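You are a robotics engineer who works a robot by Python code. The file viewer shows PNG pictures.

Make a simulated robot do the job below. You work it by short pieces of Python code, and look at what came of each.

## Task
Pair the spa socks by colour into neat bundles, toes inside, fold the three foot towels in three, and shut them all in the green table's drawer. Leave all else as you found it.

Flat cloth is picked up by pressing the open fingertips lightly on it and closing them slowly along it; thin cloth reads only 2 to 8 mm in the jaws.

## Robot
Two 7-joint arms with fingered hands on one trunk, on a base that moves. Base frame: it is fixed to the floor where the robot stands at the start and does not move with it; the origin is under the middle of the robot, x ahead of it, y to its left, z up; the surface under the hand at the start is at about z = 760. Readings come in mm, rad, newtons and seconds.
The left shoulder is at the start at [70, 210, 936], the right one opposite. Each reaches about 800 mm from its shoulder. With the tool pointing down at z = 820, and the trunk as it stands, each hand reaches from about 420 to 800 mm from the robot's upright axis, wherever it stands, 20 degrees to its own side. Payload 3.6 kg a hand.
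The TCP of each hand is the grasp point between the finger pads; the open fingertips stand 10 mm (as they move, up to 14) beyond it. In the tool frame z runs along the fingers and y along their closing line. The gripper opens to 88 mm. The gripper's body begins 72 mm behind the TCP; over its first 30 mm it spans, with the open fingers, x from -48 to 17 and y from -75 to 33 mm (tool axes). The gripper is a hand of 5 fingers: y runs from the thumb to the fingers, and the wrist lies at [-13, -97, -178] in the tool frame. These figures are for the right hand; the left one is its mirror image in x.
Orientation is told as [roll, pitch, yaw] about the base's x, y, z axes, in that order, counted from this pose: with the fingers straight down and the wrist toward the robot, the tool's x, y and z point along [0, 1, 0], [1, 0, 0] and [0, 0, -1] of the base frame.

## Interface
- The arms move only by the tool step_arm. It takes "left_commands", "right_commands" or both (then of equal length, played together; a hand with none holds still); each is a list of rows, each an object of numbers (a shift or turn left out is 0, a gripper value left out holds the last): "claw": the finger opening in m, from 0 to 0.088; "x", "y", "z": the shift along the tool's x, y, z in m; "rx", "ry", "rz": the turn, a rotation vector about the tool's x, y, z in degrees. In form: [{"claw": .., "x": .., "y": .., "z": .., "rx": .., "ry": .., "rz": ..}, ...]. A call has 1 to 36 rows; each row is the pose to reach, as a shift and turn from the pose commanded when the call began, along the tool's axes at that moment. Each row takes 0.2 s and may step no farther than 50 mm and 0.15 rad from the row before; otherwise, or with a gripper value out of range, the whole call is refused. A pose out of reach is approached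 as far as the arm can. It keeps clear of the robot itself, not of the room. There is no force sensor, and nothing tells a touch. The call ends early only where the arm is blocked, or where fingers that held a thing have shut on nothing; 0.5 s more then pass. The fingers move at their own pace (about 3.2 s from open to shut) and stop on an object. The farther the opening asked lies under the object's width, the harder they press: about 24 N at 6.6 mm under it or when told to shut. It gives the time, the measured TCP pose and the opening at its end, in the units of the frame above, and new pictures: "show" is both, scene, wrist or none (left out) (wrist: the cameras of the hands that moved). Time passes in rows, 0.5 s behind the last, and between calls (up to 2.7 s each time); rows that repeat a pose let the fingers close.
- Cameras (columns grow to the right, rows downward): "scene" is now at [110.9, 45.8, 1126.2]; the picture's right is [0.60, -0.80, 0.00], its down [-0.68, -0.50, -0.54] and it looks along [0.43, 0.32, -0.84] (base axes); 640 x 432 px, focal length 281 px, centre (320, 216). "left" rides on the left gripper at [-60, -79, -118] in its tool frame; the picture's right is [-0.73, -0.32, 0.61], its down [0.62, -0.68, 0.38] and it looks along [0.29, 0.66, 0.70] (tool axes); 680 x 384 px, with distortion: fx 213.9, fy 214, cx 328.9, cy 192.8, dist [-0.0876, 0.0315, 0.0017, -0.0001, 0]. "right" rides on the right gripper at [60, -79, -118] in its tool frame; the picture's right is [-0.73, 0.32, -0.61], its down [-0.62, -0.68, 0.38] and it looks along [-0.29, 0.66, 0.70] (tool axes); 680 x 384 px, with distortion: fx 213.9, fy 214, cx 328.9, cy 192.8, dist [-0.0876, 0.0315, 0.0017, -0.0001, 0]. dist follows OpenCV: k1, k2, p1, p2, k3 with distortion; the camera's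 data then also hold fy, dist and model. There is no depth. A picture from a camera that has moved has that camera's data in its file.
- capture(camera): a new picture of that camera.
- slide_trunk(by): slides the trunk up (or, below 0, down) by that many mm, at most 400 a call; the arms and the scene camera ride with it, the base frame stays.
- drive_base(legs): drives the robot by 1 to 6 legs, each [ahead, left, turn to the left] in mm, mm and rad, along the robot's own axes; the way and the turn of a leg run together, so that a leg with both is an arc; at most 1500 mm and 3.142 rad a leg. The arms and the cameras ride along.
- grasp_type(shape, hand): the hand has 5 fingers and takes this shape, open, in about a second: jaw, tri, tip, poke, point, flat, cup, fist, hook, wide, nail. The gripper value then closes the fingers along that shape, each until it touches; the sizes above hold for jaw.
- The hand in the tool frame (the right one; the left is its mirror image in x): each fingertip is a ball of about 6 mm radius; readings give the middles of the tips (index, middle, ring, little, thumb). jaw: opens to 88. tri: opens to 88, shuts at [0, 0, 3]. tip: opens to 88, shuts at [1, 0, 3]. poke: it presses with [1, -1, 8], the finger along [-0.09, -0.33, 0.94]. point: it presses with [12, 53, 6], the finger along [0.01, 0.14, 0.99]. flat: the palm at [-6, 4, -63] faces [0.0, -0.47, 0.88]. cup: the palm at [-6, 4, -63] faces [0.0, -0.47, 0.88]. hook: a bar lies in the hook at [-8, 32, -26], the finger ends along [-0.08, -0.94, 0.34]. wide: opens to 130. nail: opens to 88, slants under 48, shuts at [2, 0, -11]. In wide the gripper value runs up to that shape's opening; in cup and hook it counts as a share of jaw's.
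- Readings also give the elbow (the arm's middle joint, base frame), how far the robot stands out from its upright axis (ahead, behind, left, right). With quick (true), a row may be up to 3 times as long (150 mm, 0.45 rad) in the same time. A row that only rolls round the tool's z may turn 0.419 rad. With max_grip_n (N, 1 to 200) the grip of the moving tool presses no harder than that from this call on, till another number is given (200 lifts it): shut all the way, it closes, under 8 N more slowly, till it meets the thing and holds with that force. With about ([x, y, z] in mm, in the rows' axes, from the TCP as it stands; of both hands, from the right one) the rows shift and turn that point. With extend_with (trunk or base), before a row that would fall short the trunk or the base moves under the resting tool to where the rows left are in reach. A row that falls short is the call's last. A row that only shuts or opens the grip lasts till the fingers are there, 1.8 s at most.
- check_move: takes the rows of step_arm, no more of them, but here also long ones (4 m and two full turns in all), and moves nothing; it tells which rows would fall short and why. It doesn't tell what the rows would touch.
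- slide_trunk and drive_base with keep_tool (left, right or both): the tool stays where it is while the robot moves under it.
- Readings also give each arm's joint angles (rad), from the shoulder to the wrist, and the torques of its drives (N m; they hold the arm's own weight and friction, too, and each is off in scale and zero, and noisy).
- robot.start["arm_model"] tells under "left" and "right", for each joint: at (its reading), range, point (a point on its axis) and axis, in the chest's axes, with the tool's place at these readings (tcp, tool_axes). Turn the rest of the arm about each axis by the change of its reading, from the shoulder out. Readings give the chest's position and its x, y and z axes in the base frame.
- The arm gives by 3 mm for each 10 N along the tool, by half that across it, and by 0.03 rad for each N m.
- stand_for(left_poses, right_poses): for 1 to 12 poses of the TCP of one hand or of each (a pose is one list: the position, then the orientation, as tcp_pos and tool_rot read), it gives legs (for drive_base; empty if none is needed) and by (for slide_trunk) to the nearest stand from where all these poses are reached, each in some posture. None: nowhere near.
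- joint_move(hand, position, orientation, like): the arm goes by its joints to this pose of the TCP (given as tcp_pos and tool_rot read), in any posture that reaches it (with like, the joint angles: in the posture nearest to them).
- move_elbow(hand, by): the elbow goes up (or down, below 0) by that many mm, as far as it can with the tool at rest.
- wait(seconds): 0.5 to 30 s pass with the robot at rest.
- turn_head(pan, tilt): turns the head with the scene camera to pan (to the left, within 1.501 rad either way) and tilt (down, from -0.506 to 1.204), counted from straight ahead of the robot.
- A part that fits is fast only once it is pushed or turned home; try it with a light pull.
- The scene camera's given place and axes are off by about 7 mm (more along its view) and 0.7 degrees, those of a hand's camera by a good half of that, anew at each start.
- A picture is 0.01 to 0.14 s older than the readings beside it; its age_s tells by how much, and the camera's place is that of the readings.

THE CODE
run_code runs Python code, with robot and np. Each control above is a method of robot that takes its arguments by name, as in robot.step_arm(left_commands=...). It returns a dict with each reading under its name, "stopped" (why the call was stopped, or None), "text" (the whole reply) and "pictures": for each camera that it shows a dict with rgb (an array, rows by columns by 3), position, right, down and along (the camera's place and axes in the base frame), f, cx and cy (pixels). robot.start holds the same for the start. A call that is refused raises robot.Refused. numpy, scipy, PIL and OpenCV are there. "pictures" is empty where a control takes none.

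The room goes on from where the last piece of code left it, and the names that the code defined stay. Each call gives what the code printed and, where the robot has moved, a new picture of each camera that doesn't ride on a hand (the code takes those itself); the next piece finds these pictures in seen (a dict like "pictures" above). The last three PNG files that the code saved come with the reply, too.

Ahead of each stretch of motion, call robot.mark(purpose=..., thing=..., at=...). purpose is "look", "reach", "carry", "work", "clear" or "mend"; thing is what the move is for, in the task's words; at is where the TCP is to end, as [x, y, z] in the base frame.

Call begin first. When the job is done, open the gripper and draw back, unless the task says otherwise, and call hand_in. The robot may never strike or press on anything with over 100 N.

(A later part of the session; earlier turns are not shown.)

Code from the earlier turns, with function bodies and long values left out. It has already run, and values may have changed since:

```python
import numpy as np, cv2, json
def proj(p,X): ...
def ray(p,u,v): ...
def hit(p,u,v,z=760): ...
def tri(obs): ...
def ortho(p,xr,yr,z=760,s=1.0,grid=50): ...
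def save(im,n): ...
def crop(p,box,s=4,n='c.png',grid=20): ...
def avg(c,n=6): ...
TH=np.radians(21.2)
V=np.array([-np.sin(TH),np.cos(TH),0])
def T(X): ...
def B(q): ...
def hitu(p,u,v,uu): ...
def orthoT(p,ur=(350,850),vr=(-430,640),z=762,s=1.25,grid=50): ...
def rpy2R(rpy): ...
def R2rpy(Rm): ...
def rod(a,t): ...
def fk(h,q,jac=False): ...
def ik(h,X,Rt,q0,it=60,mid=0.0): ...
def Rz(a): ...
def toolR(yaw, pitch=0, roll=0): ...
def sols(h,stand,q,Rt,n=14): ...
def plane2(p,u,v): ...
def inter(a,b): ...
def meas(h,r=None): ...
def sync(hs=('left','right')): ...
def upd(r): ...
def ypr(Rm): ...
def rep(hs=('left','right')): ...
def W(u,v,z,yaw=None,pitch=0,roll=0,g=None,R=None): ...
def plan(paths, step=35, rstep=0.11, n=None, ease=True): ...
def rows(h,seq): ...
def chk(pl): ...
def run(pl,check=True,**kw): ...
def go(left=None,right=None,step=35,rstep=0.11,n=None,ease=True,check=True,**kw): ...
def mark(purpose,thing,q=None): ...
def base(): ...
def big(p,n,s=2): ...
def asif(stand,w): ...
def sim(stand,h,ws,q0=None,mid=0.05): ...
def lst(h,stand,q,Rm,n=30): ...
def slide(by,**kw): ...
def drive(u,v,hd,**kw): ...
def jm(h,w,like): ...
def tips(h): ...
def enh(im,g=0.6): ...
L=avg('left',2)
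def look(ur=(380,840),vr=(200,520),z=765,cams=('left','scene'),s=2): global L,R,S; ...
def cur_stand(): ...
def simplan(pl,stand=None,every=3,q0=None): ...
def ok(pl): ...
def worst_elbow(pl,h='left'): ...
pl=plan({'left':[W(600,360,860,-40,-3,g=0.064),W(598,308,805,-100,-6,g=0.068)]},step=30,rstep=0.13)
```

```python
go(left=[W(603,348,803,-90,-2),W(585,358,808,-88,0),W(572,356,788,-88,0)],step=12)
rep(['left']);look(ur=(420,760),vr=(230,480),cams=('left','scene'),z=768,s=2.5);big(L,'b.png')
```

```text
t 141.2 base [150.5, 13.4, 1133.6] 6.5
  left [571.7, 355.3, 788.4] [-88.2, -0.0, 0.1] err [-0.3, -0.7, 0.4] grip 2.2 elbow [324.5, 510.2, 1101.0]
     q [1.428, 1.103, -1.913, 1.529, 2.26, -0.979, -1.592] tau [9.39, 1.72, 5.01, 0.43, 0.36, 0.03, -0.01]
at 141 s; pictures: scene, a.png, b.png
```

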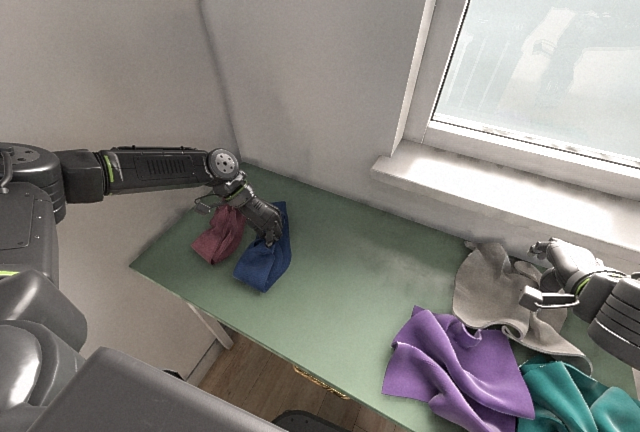

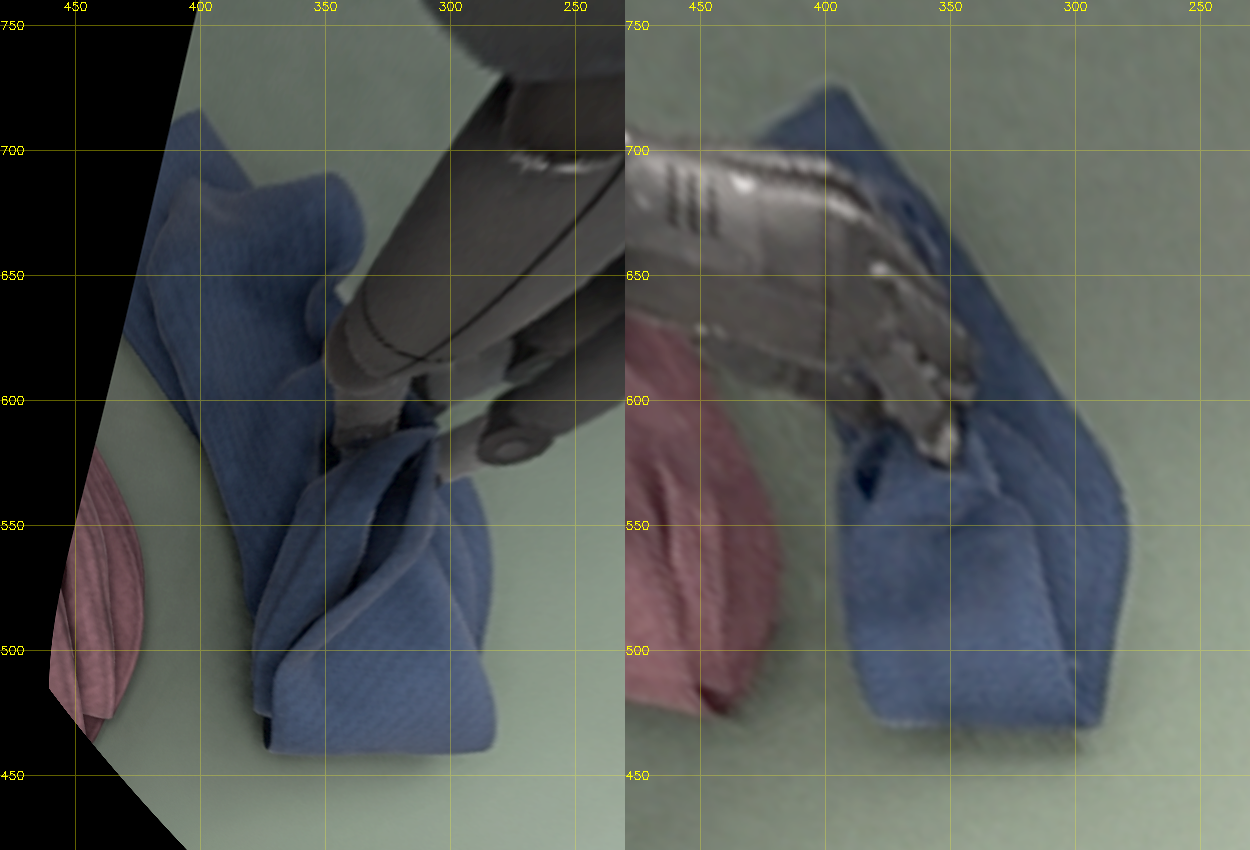

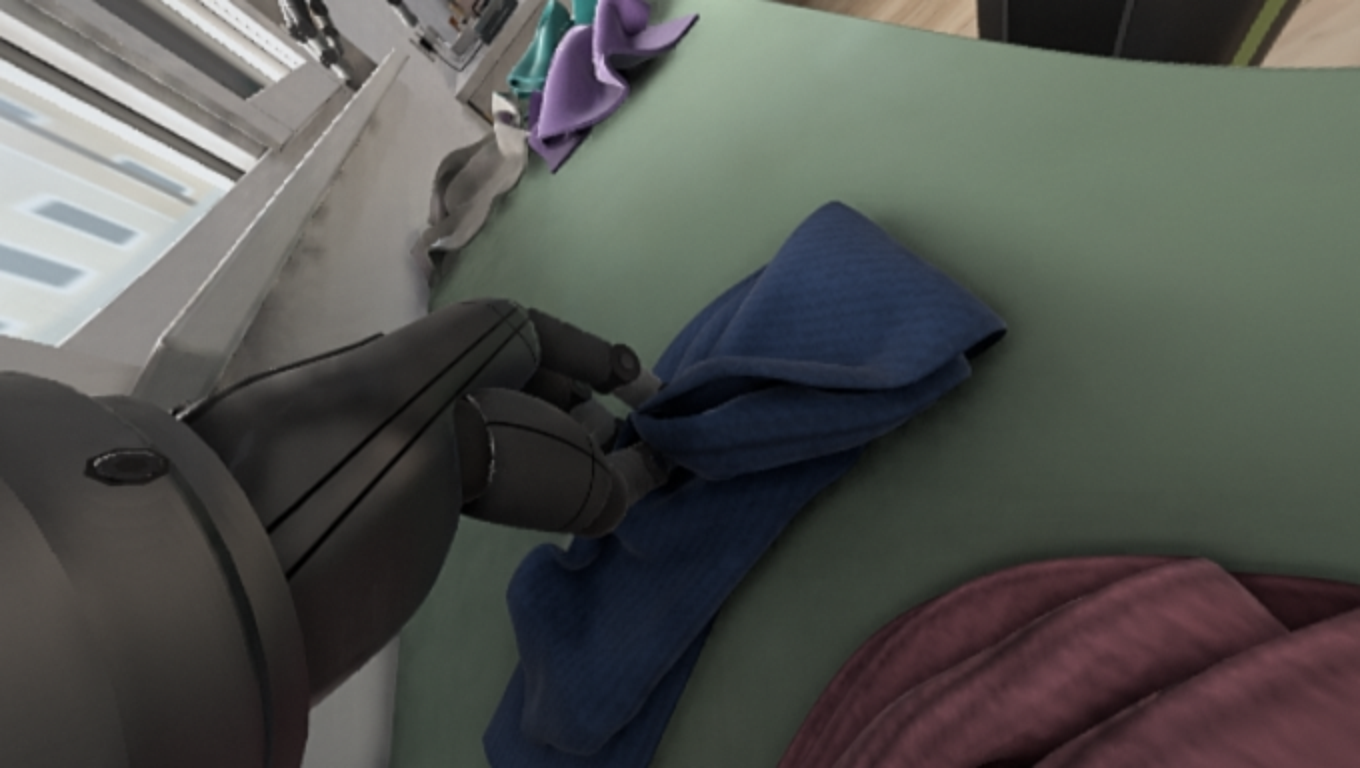

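```python
go(left=[W(574,344,782,-88,0)],step=8)
go(left=[W(574,344,785,-88,0,g=0.04)],n=6,ease=False)
mark('reach','blue socks',(688,418,800))
pl=plan({'left':[W(578,346,830,-80,0,g=0.046),W(630,385,850,-20,0,g=0.05),W(686,417,805,35,-3,g=0.05)]},step=30,rstep=0.13);print(worst_elbow(pl))
run(pl);rep(['left']);print(tips('left'));look(ur=(420,760),vr=(230,480),cams=('left','scene'),z=765,s=2.5);big(L,'b.png')
```

```text
525
t 149.4 base [150.5, 13.4, 1132.5] 6.5
  left [685.6, 415.7, 805.5] [35.0, -3.2, -0.1] err [-0.4, -1.3, 0.5] grip 48.8 elbow [368.3, 487.8, 1122.1]
     q [1.585, 0.948, -2.053, 1.611, 0.883, -0.958, 1.524] tau [10.59, -0.72, 5.29, -0.75, -0.4, 0.01, 0.04]
[[713.5 429.1 801.2]
 [704.1 440.2 800.7]
 [697.2 452.3 804.2]
 [693.3 464.  813.5]
 [659.5 397.3 805.6]]
at 149 s; pictures: scene, a.png, b.png
```

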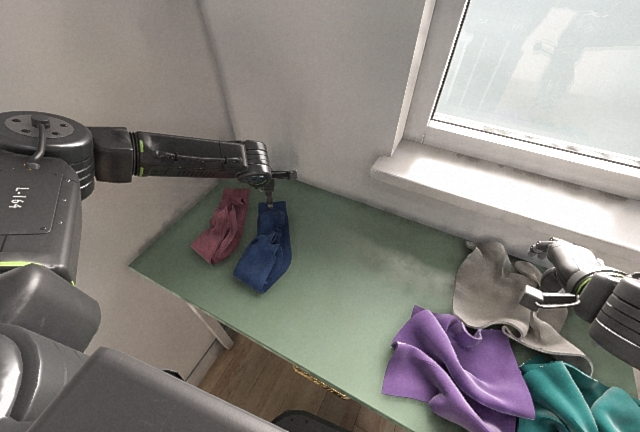

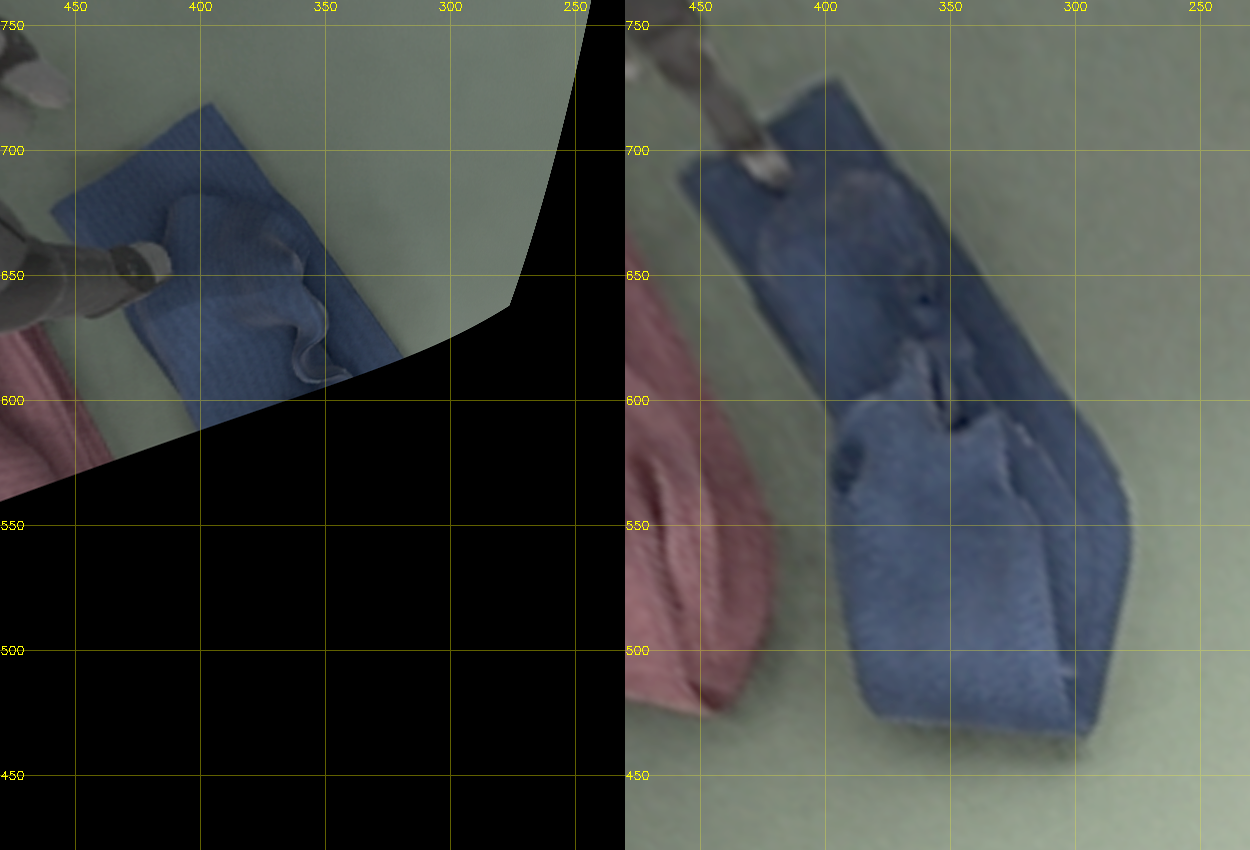

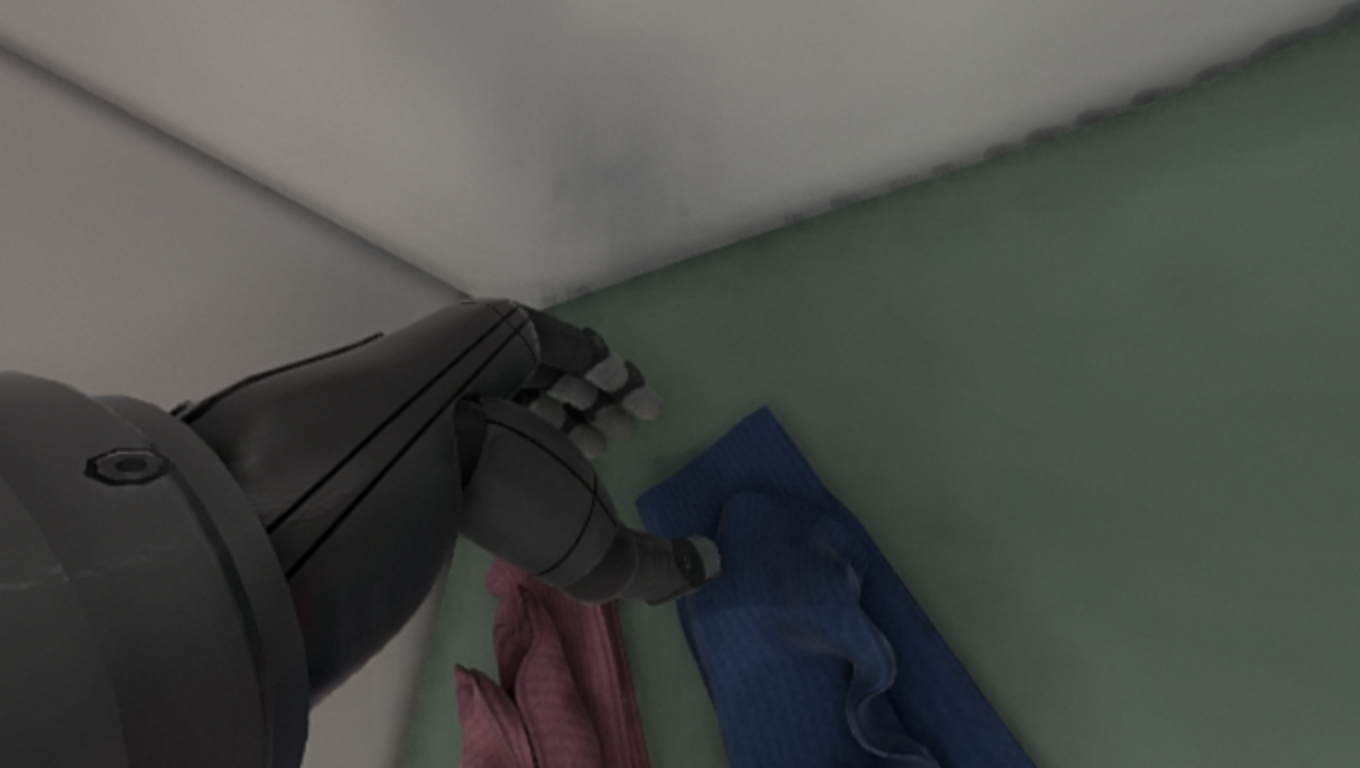

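```python
mark('work','blue socks',(660,394,771))
go(left=[W(677,405,785,35,-4,g=0.054),W(677,405,770.5,35,-4,g=0.054)],step=14)
print(tips('left'))
go(left=[W(677-21*.82,405-21*.574,771,35,-2,g=0.0)],n=13,ease=False)
rep(['left']);print(tips('left'));look(ur=(420,760),vr=(230,480),cams=('left','scene'),z=765,s=2.5);big(L,'b.png')
```

```text
[[706.9 417.5 768.3]
 [698.4 430.4 767.4]
 [691.  441.3 770.9]
 [685.2 453.7 781.4]
 [649.8 384.4 774.1]]
t 154.0 base [150.5, 13.4, 1133.2] 6.5
  left [661.0, 391.8, 774.5] [34.9, -1.8, 0.0] err [1.2, -1.2, 3.5] grip 0.0 elbow [368.0, 486.9, 1109.0]
     q [1.518, 0.942, -2.079, 1.709, 0.723, -0.988, 1.705] tau [7.39, -0.14, 2.73, 0.35, 0.41, 0.01, -0.03]
[[668.3 389.7 769.7]
 [658.4 401.5 769.2]
 [647.1 412.1 773.8]
 [642.  422.3 784.6]
 [653.  384.4 772.1]]
at 154 s; pictures: scene, a.png, b.png
```

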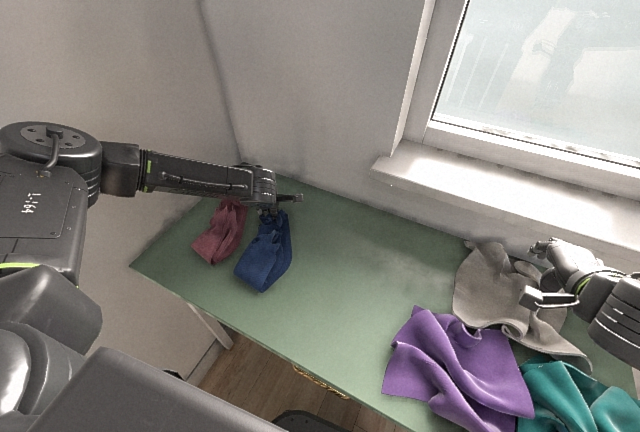

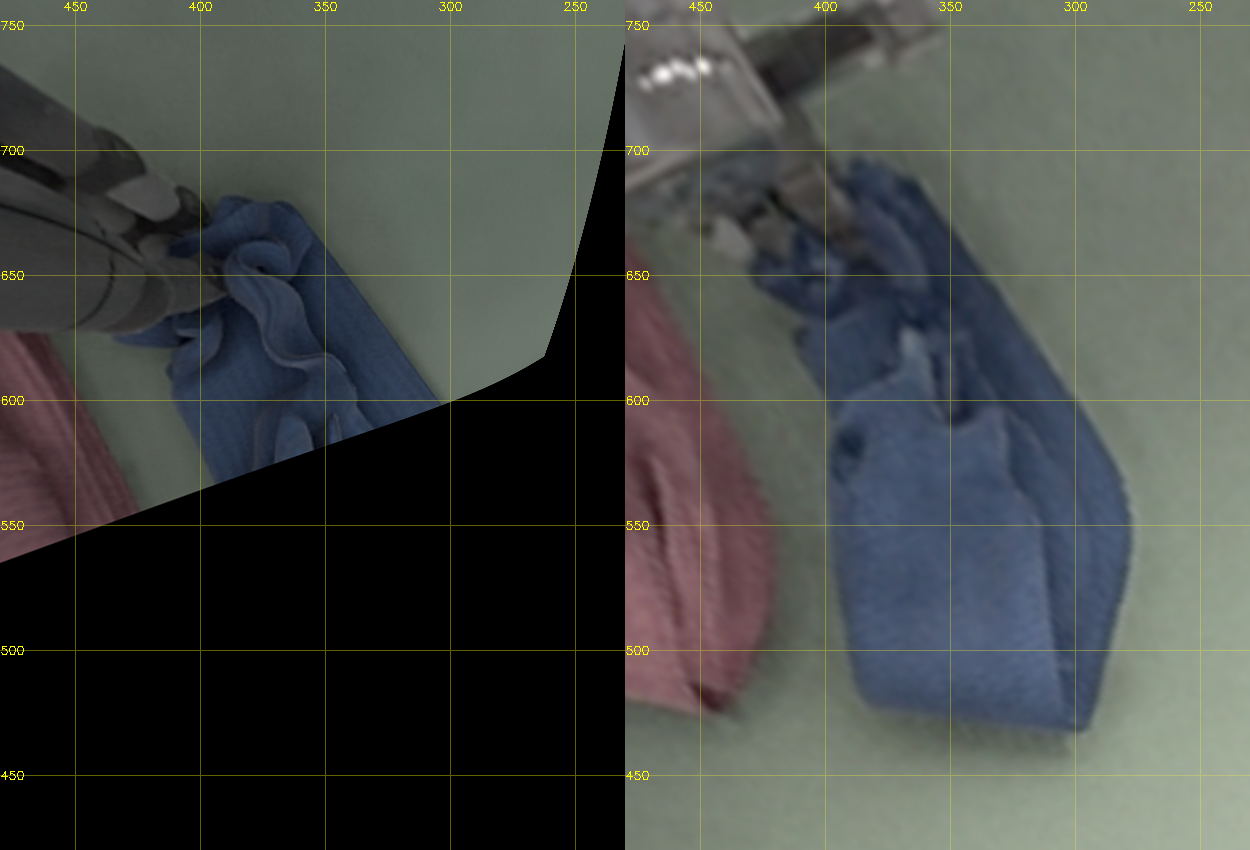

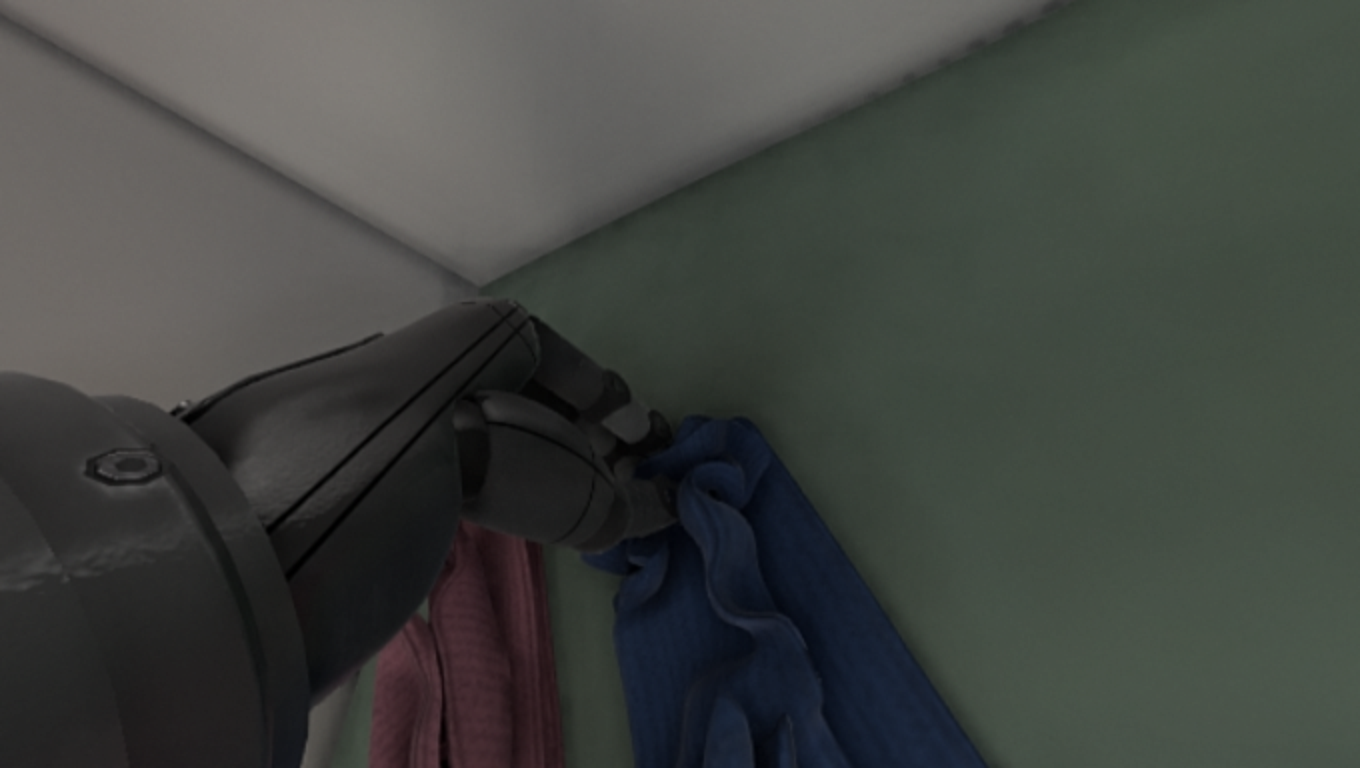

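```python
mark('work','blue socks',(530,338,805))
pl=plan({'left':[W(655,389,800,33,10),W(618,368,830,26,28)]},step=16);print(worst_elbow(pl))
run(pl);rep(['left']);look(ur=(420,760),vr=(230,480),cams=('left','scene'),z=765,s=2.5);big(L,'b.png')
```

```text
512
t 156.5 base [150.5, 13.4, 1133.2] 6.5
  left [617.6, 366.5, 830.3] [26.5, 27.9, -0.3] err [-0.4, -1.5, 0.3] grip 0.0 elbow [319.8, 512.0, 1095.0]
     q [1.421, 1.108, -2.114, 2.164, -0.105, -1.346, 2.03] tau [8.1, 0.67, 4.43, 1.33, -0.51, -0.23, 0.01]
at 157 s; pictures: scene, a.png, b.png
```

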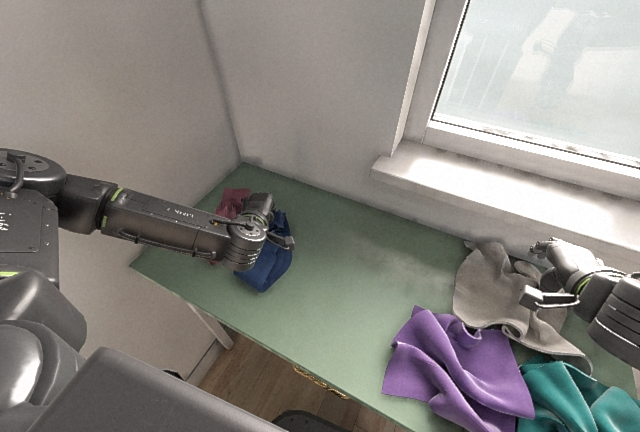

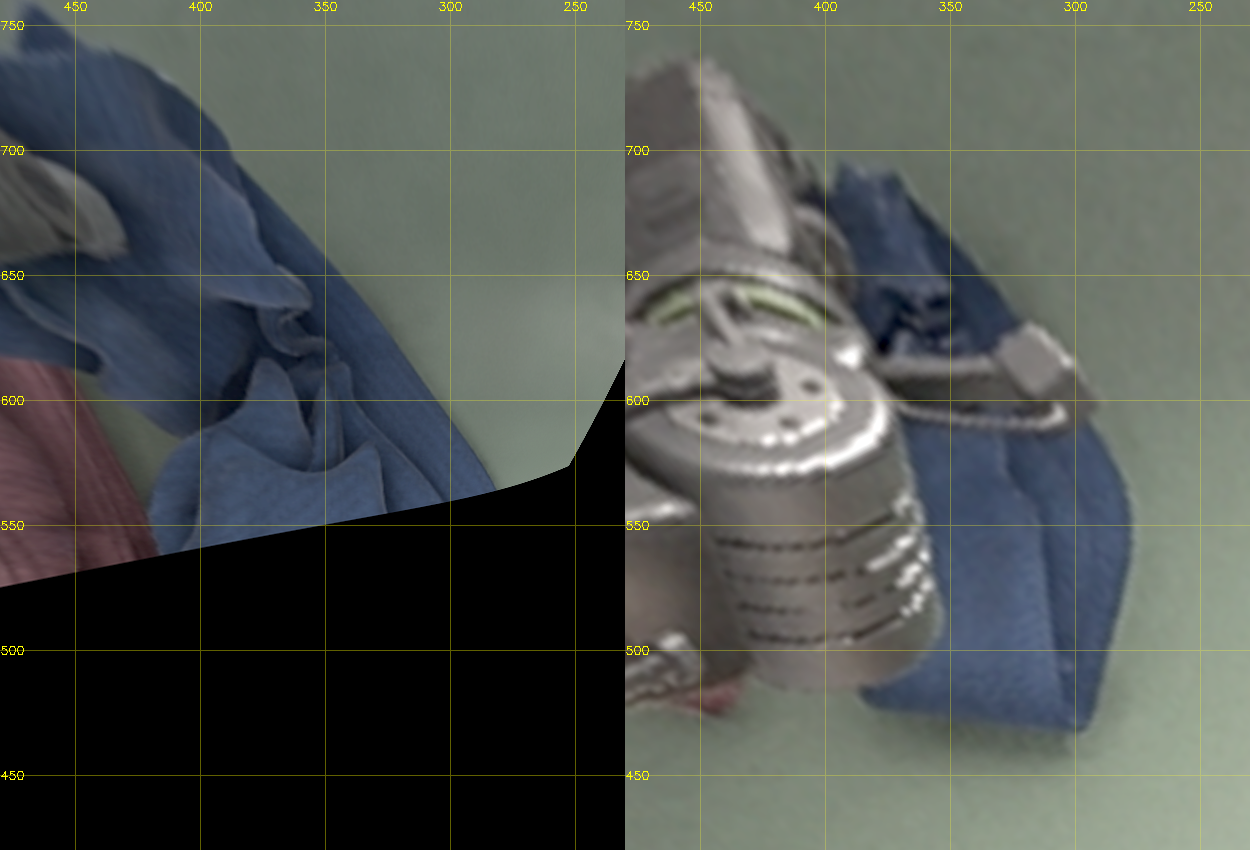

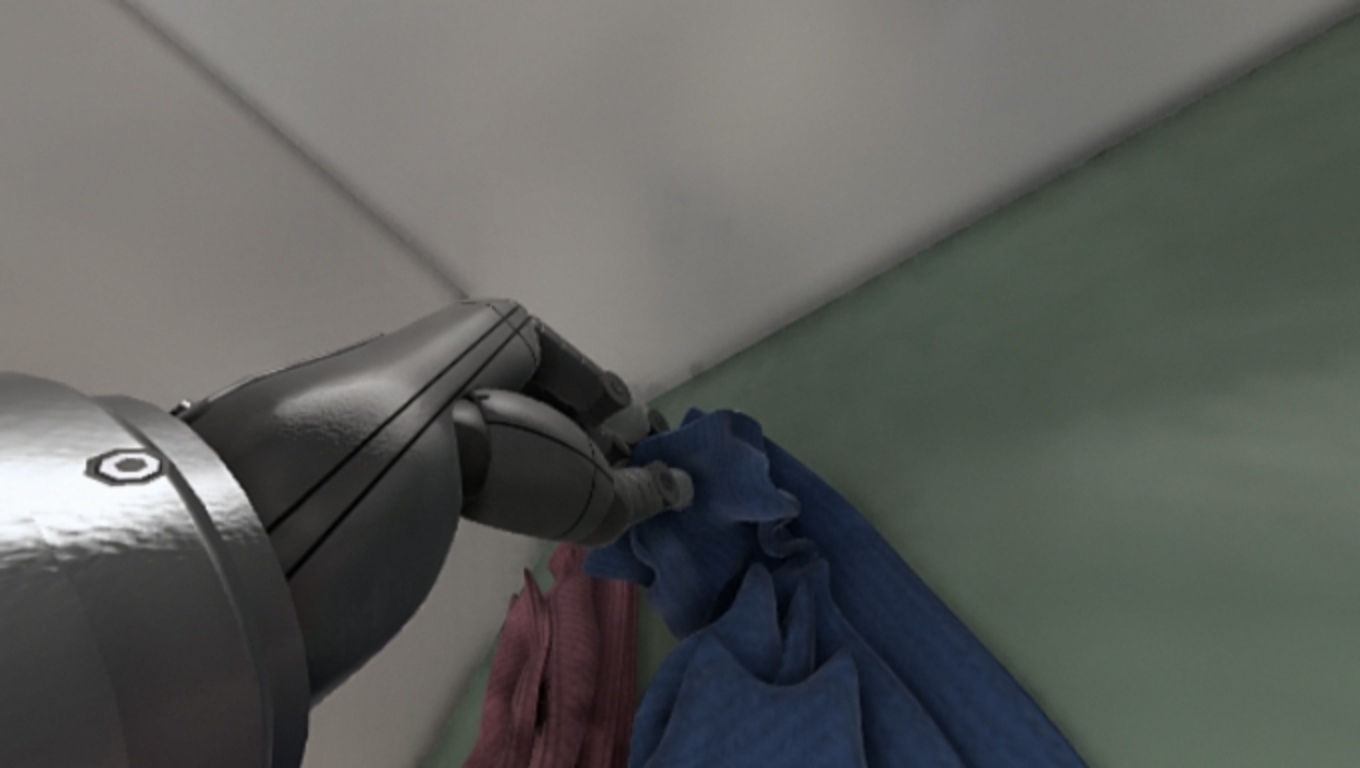

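```python
pl=plan({'left':[W(575,352,832,15,40),W(535,343,812,6,52)]},step=16);print(chk(pl),worst_elbow(pl));simplan(pl,every=3)
run(pl);rep(['left']);look(ur=(420,760),vr=(230,480),cams=('left','scene'),z=775,s=2.5);big(L,'b.png')
```

```text
every row is in reach 524
    left [613.0, 366.0, 831.0] [25.0, 29.0, -0.0] e0 elb [314.0, 510.0, 1095.0] wr [452.0, 306.0, 938.0] [1.41, 1.13, -2.13, 2.17, -0.16, -1.32, 2.04]
    left [575.0, 352.0, 832.0] [15.0, 40.0, -0.0] e0 elb [282.0, 520.0, 1085.0] wr [390.0, 315.0, 906.0] [1.31, 1.22, -2.23, 2.25, -0.61, -1.34, 2.13]
    left [539.0, 344.0, 816.0] [7.0, 51.0, -0.0] e0 elb [257.0, 522.0, 1060.0] wr [340.0, 332.0, 853.0] [1.05, 1.25, -2.19, 2.16, -1.07, -1.38, 2.28]
    left [535.0, 343.0, 812.0] [6.0, 52.0, 0.0] e0 elb [252.0, 521.0, 1055.0] wr [335.0, 335.0, 845.0] [0.98, 1.25, -2.14, 2.14, -1.13, -1.38, 2.3]
t 159.2 base [150.5, 13.4, 1132.9] 6.5
  left [535.3, 341.8, 812.0] [6.4, 51.9, -0.3] err [0.3, -1.2, 0.0] grip 0.0 elbow [236.8, 524.9, 1045.0]
     q [0.782, 1.278, -1.913, 2.157, -1.15, -1.337, 2.255] tau [4.71, 6.8, 2.81, 2.68, -0.47, -0.35, 0.05]
at 159 s; pictures: scene, a.png, b.png
```

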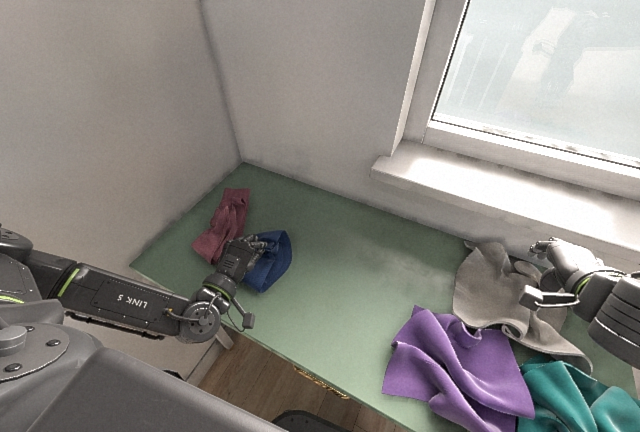

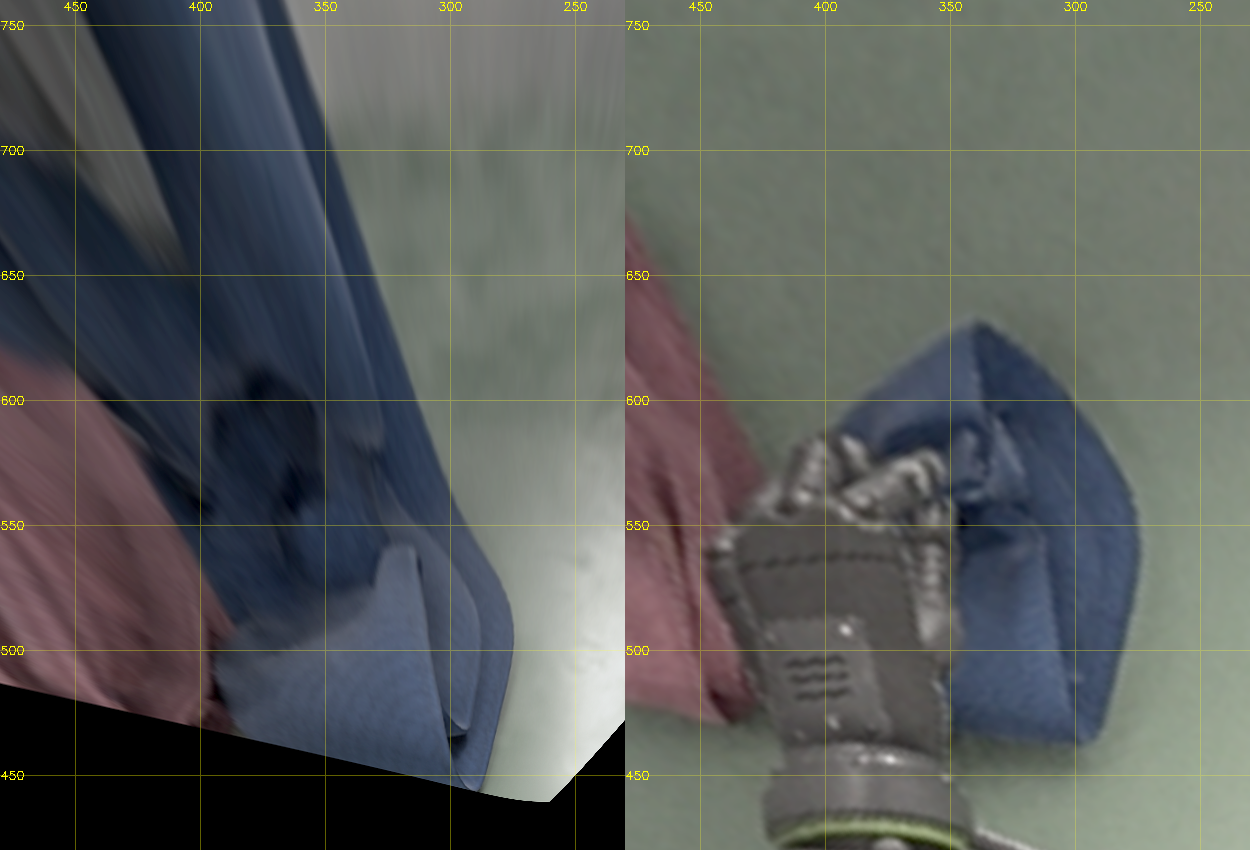

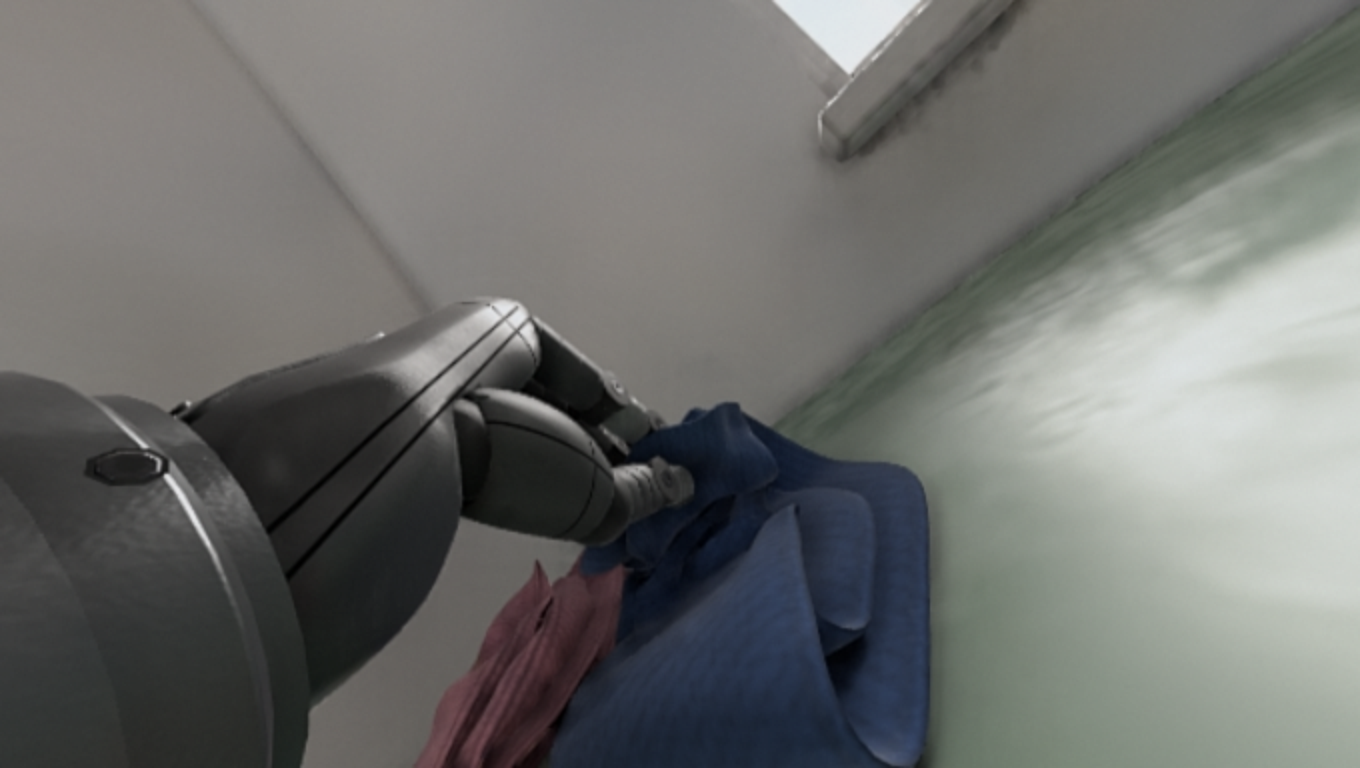

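```python
pl=plan({'left':[W(515,331,812,4,52),W(497,323,806,2,52)]},step=10);print(chk(pl),worst_elbow(pl))
run(pl);rep(['left']);look(ur=(420,760),vr=(230,480),cams=('left','scene'),z=775,s=2.5);big(L,'b.png')
```

```text
every row is in reach 523
t 160.9 base [150.5, 13.4, 1132.4] 6.5
  left [497.2, 322.3, 806.3] [2.2, 51.7, -0.1] err [0.2, -0.7, 0.3] grip 0.0 elbow [212.4, 525.8, 1039.0]
     q [0.546, 1.314, -1.775, 2.203, -1.299, -1.319, 2.246] tau [3.14, 8.15, 2.16, 2.95, -0.56, -0.35, 0.06]
at 161 s; pictures: scene, a.png, b.png
```

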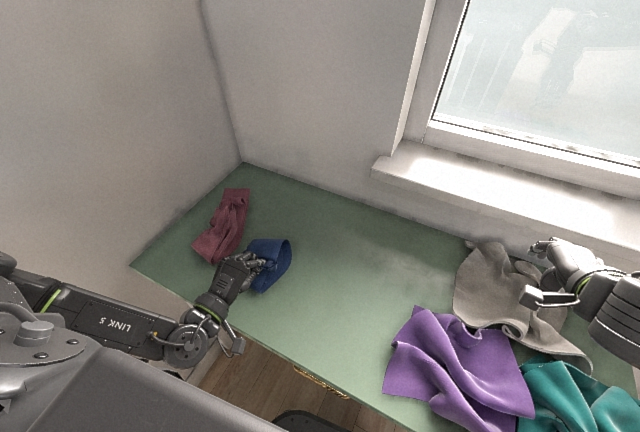

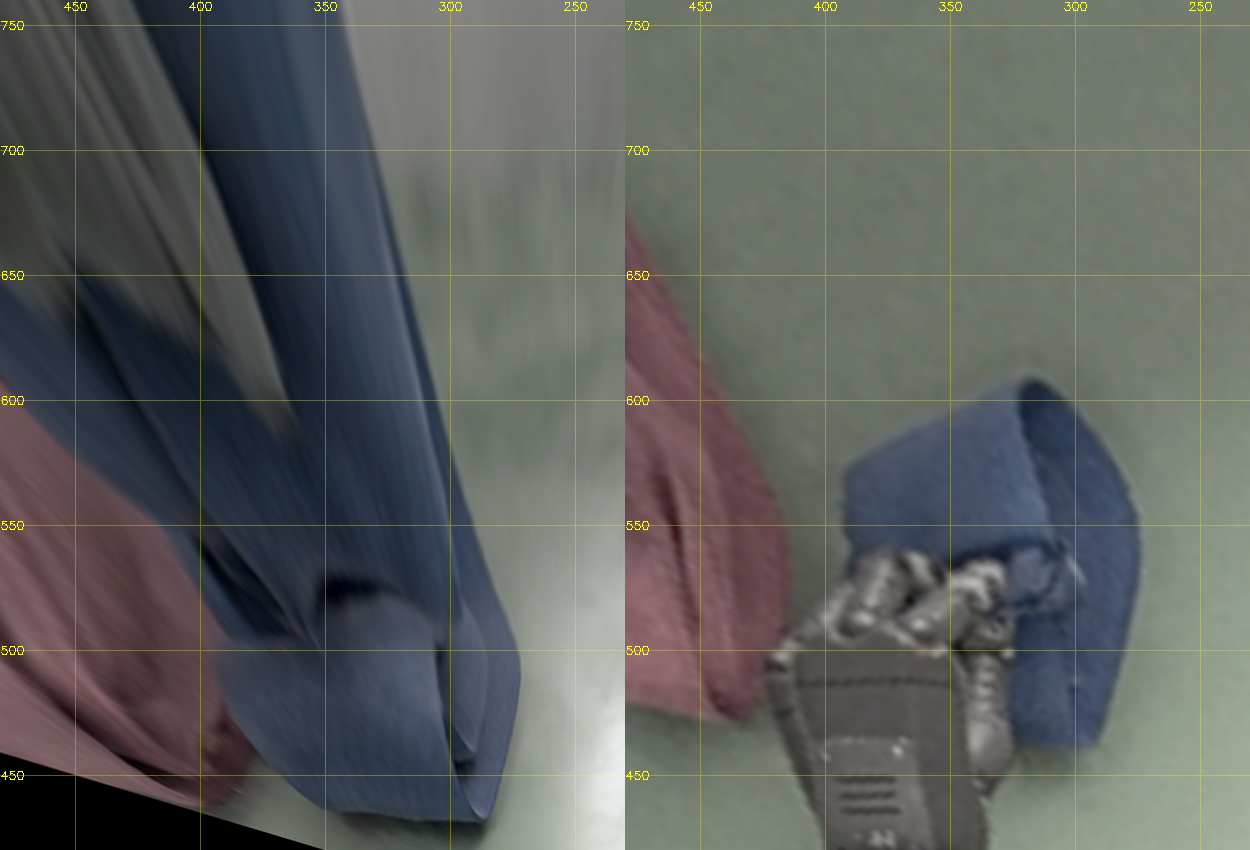

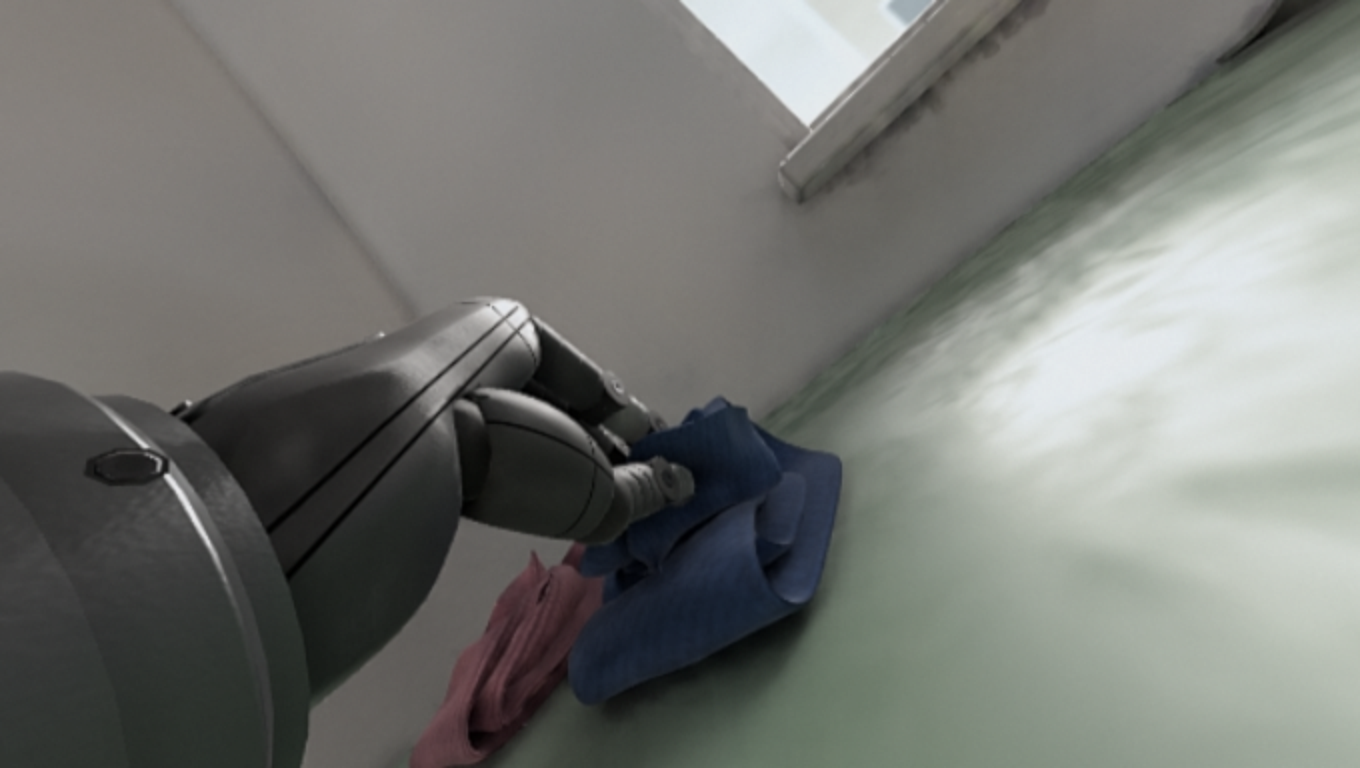

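```python
mark('clear','blue socks',(450,325,850))
go(left=[W(494,322,799,2,52),W(486,322,809,2,52,g=0.026)],n=6,ease=False)
pl=plan({'left':[W(452,321,816,2,50,g=0.03),W(450,325,850,2,35),W(490,335,885,5,10,g=0.045)]},step=20);print(chk(pl),worst_elbow(pl))
run(pl);rep(['left']);look(ur=(400,740),vr=(240,620),cams=('left','scene'),z=775,s=2);big(L,'b.png')
```

```text
left hand would fall short: row 6, 7, 8, 9, 10, 11 (row 6: joint 4 at its end (1 is at the shoulder); short by 12.0 mm and 0.105 rad; the last pose is in reach with the trunk moved by 50.0 mm; with extend_with the robot looks for a place from which the rows are in reach) 537
CHECK: left hand would fall short: row 6, 7, 8, 9, 10, 11 (row 6: joint 4 at its end (1 is at the shoulder); short by 12.0 mm and 0.105 rad; the last pose is in reach with the trunk moved by 50.0 mm; with extend_with the robot looks for a place from which the rows are in reach)
Traceback (most recent call last):
  File "code57", line 5, in <module>
    run(pl);rep(['left']);look(ur=(400,740),vr=(240,620),cams=('left','scene'),z=775,s=2);big(L,'b.png')
    ~~~^^^^
  File "code8", line 63, in run
    if t.strip()!='every row is in reach': print('CHECK:',t); raise RuntimeError('not in reach')
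                                                              ^^^^^^^^^^^^^^^^^^^^^^^^^^^^^^^^^^
RuntimeError: not in reach
at 163 s; pictures: scene
```

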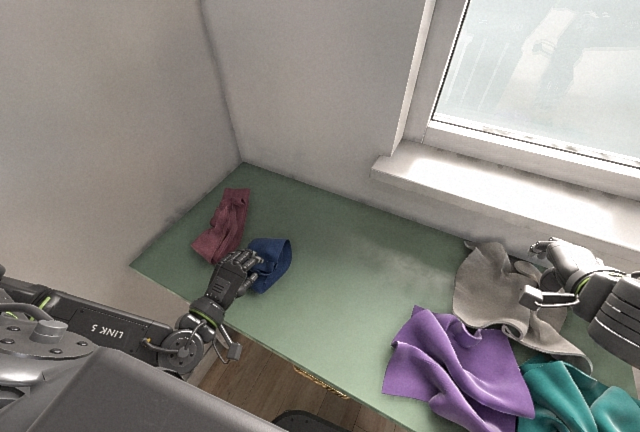

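```python
pl=plan({'left':[W(455,322,815,2,54,g=0.03),W(458,350,850,4,54),W(520,420,885,10,30,g=0.045),W(590,450,880,25,10,g=0.045)]},step=25);print(chk(pl),worst_elbow(pl));simplan(pl,every=3)
```

```text
every row is in reach 537
    left [475.0, 321.0, 810.0] [2.0, 52.0, -0.0] e0 elb [195.0, 523.0, 1042.0] wr [275.0, 326.0, 841.0] [0.38, 1.34, -1.66, 2.22, -1.38, -1.33, 2.26]
    left [456.0, 345.0, 846.0] [4.0, 54.0, 0.0] e0 elb [175.0, 532.0, 1082.0] wr [255.0, 345.0, 872.0] [0.29, 1.49, -1.6, 2.32, -1.41, -1.37, 2.3]
    left [493.0, 396.0, 878.0] [8.0, 39.0, -0.0] e0 elb [154.0, 533.0, 1156.0] wr [305.0, 384.0, 954.0] [0.45, 1.74, -1.42, 2.44, -0.92, -1.0, 2.25]
    left [539.0, 432.0, 885.0] [15.0, 24.0, -1.0] e0 elb [162.0, 534.0, 1156.0] wr [380.0, 406.0, 1007.0] [0.53, 1.71, -1.12, 2.35, -0.12, -0.77, 1.8]
    left [584.0, 449.0, 881.0] [24.0, 12.0, -0.0] e0 elb [204.0, 535.0, 1102.0] wr [459.0, 408.0, 1036.0] [0.6, 1.48, -0.91, 2.16, 0.5, -0.99, 1.32]
    left [590.0, 450.0, 880.0] [25.0, 10.0, 0.0] e0 elb [212.0, 534.0, 1094.0] wr [470.0, 408.0, 1038.0] [0.63, 1.44, -0.9, 2.13, 0.55, -1.03, 1.28]
at 163 s; pictures: scene
```

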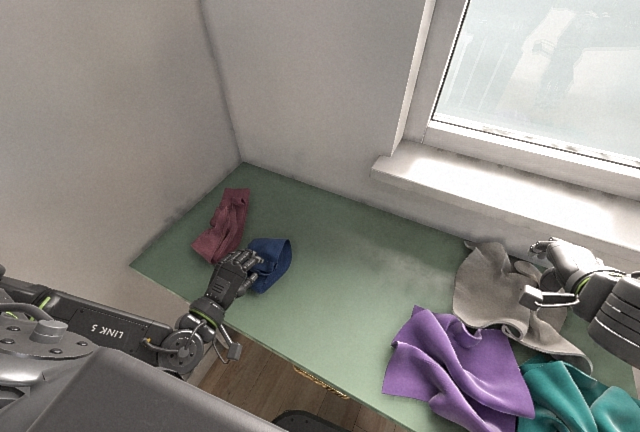

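```python
pl=plan({'left':[W(455,322,815,2,54,g=0.03),W(458,350,850,4,54),W(505,410,882,8,32,g=0.045),W(545,450,875,15,8,g=0.045)]},step=25)
run(pl);rep(['left']);look(ur=(400,740),vr=(240,620),cams=('left','scene'),z=775,s=2);big(L,'b.png')
```

```text
t 166.6 base [150.5, 13.4, 1132.9] 6.5
  left [545.1, 448.9, 874.5] [14.9, 8.2, -0.2] err [0.1, -1.1, -0.5] grip 44.4 elbow [174.8, 539.3, 1147.0]
     q [0.483, 1.663, -0.887, 2.231, 0.572, -0.761, 1.262] tau [4.79, 9.91, 5.32, 0.45, -0.26, 0.23, 0.0]
at 167 s; pictures: scene, a.png, b.png
```

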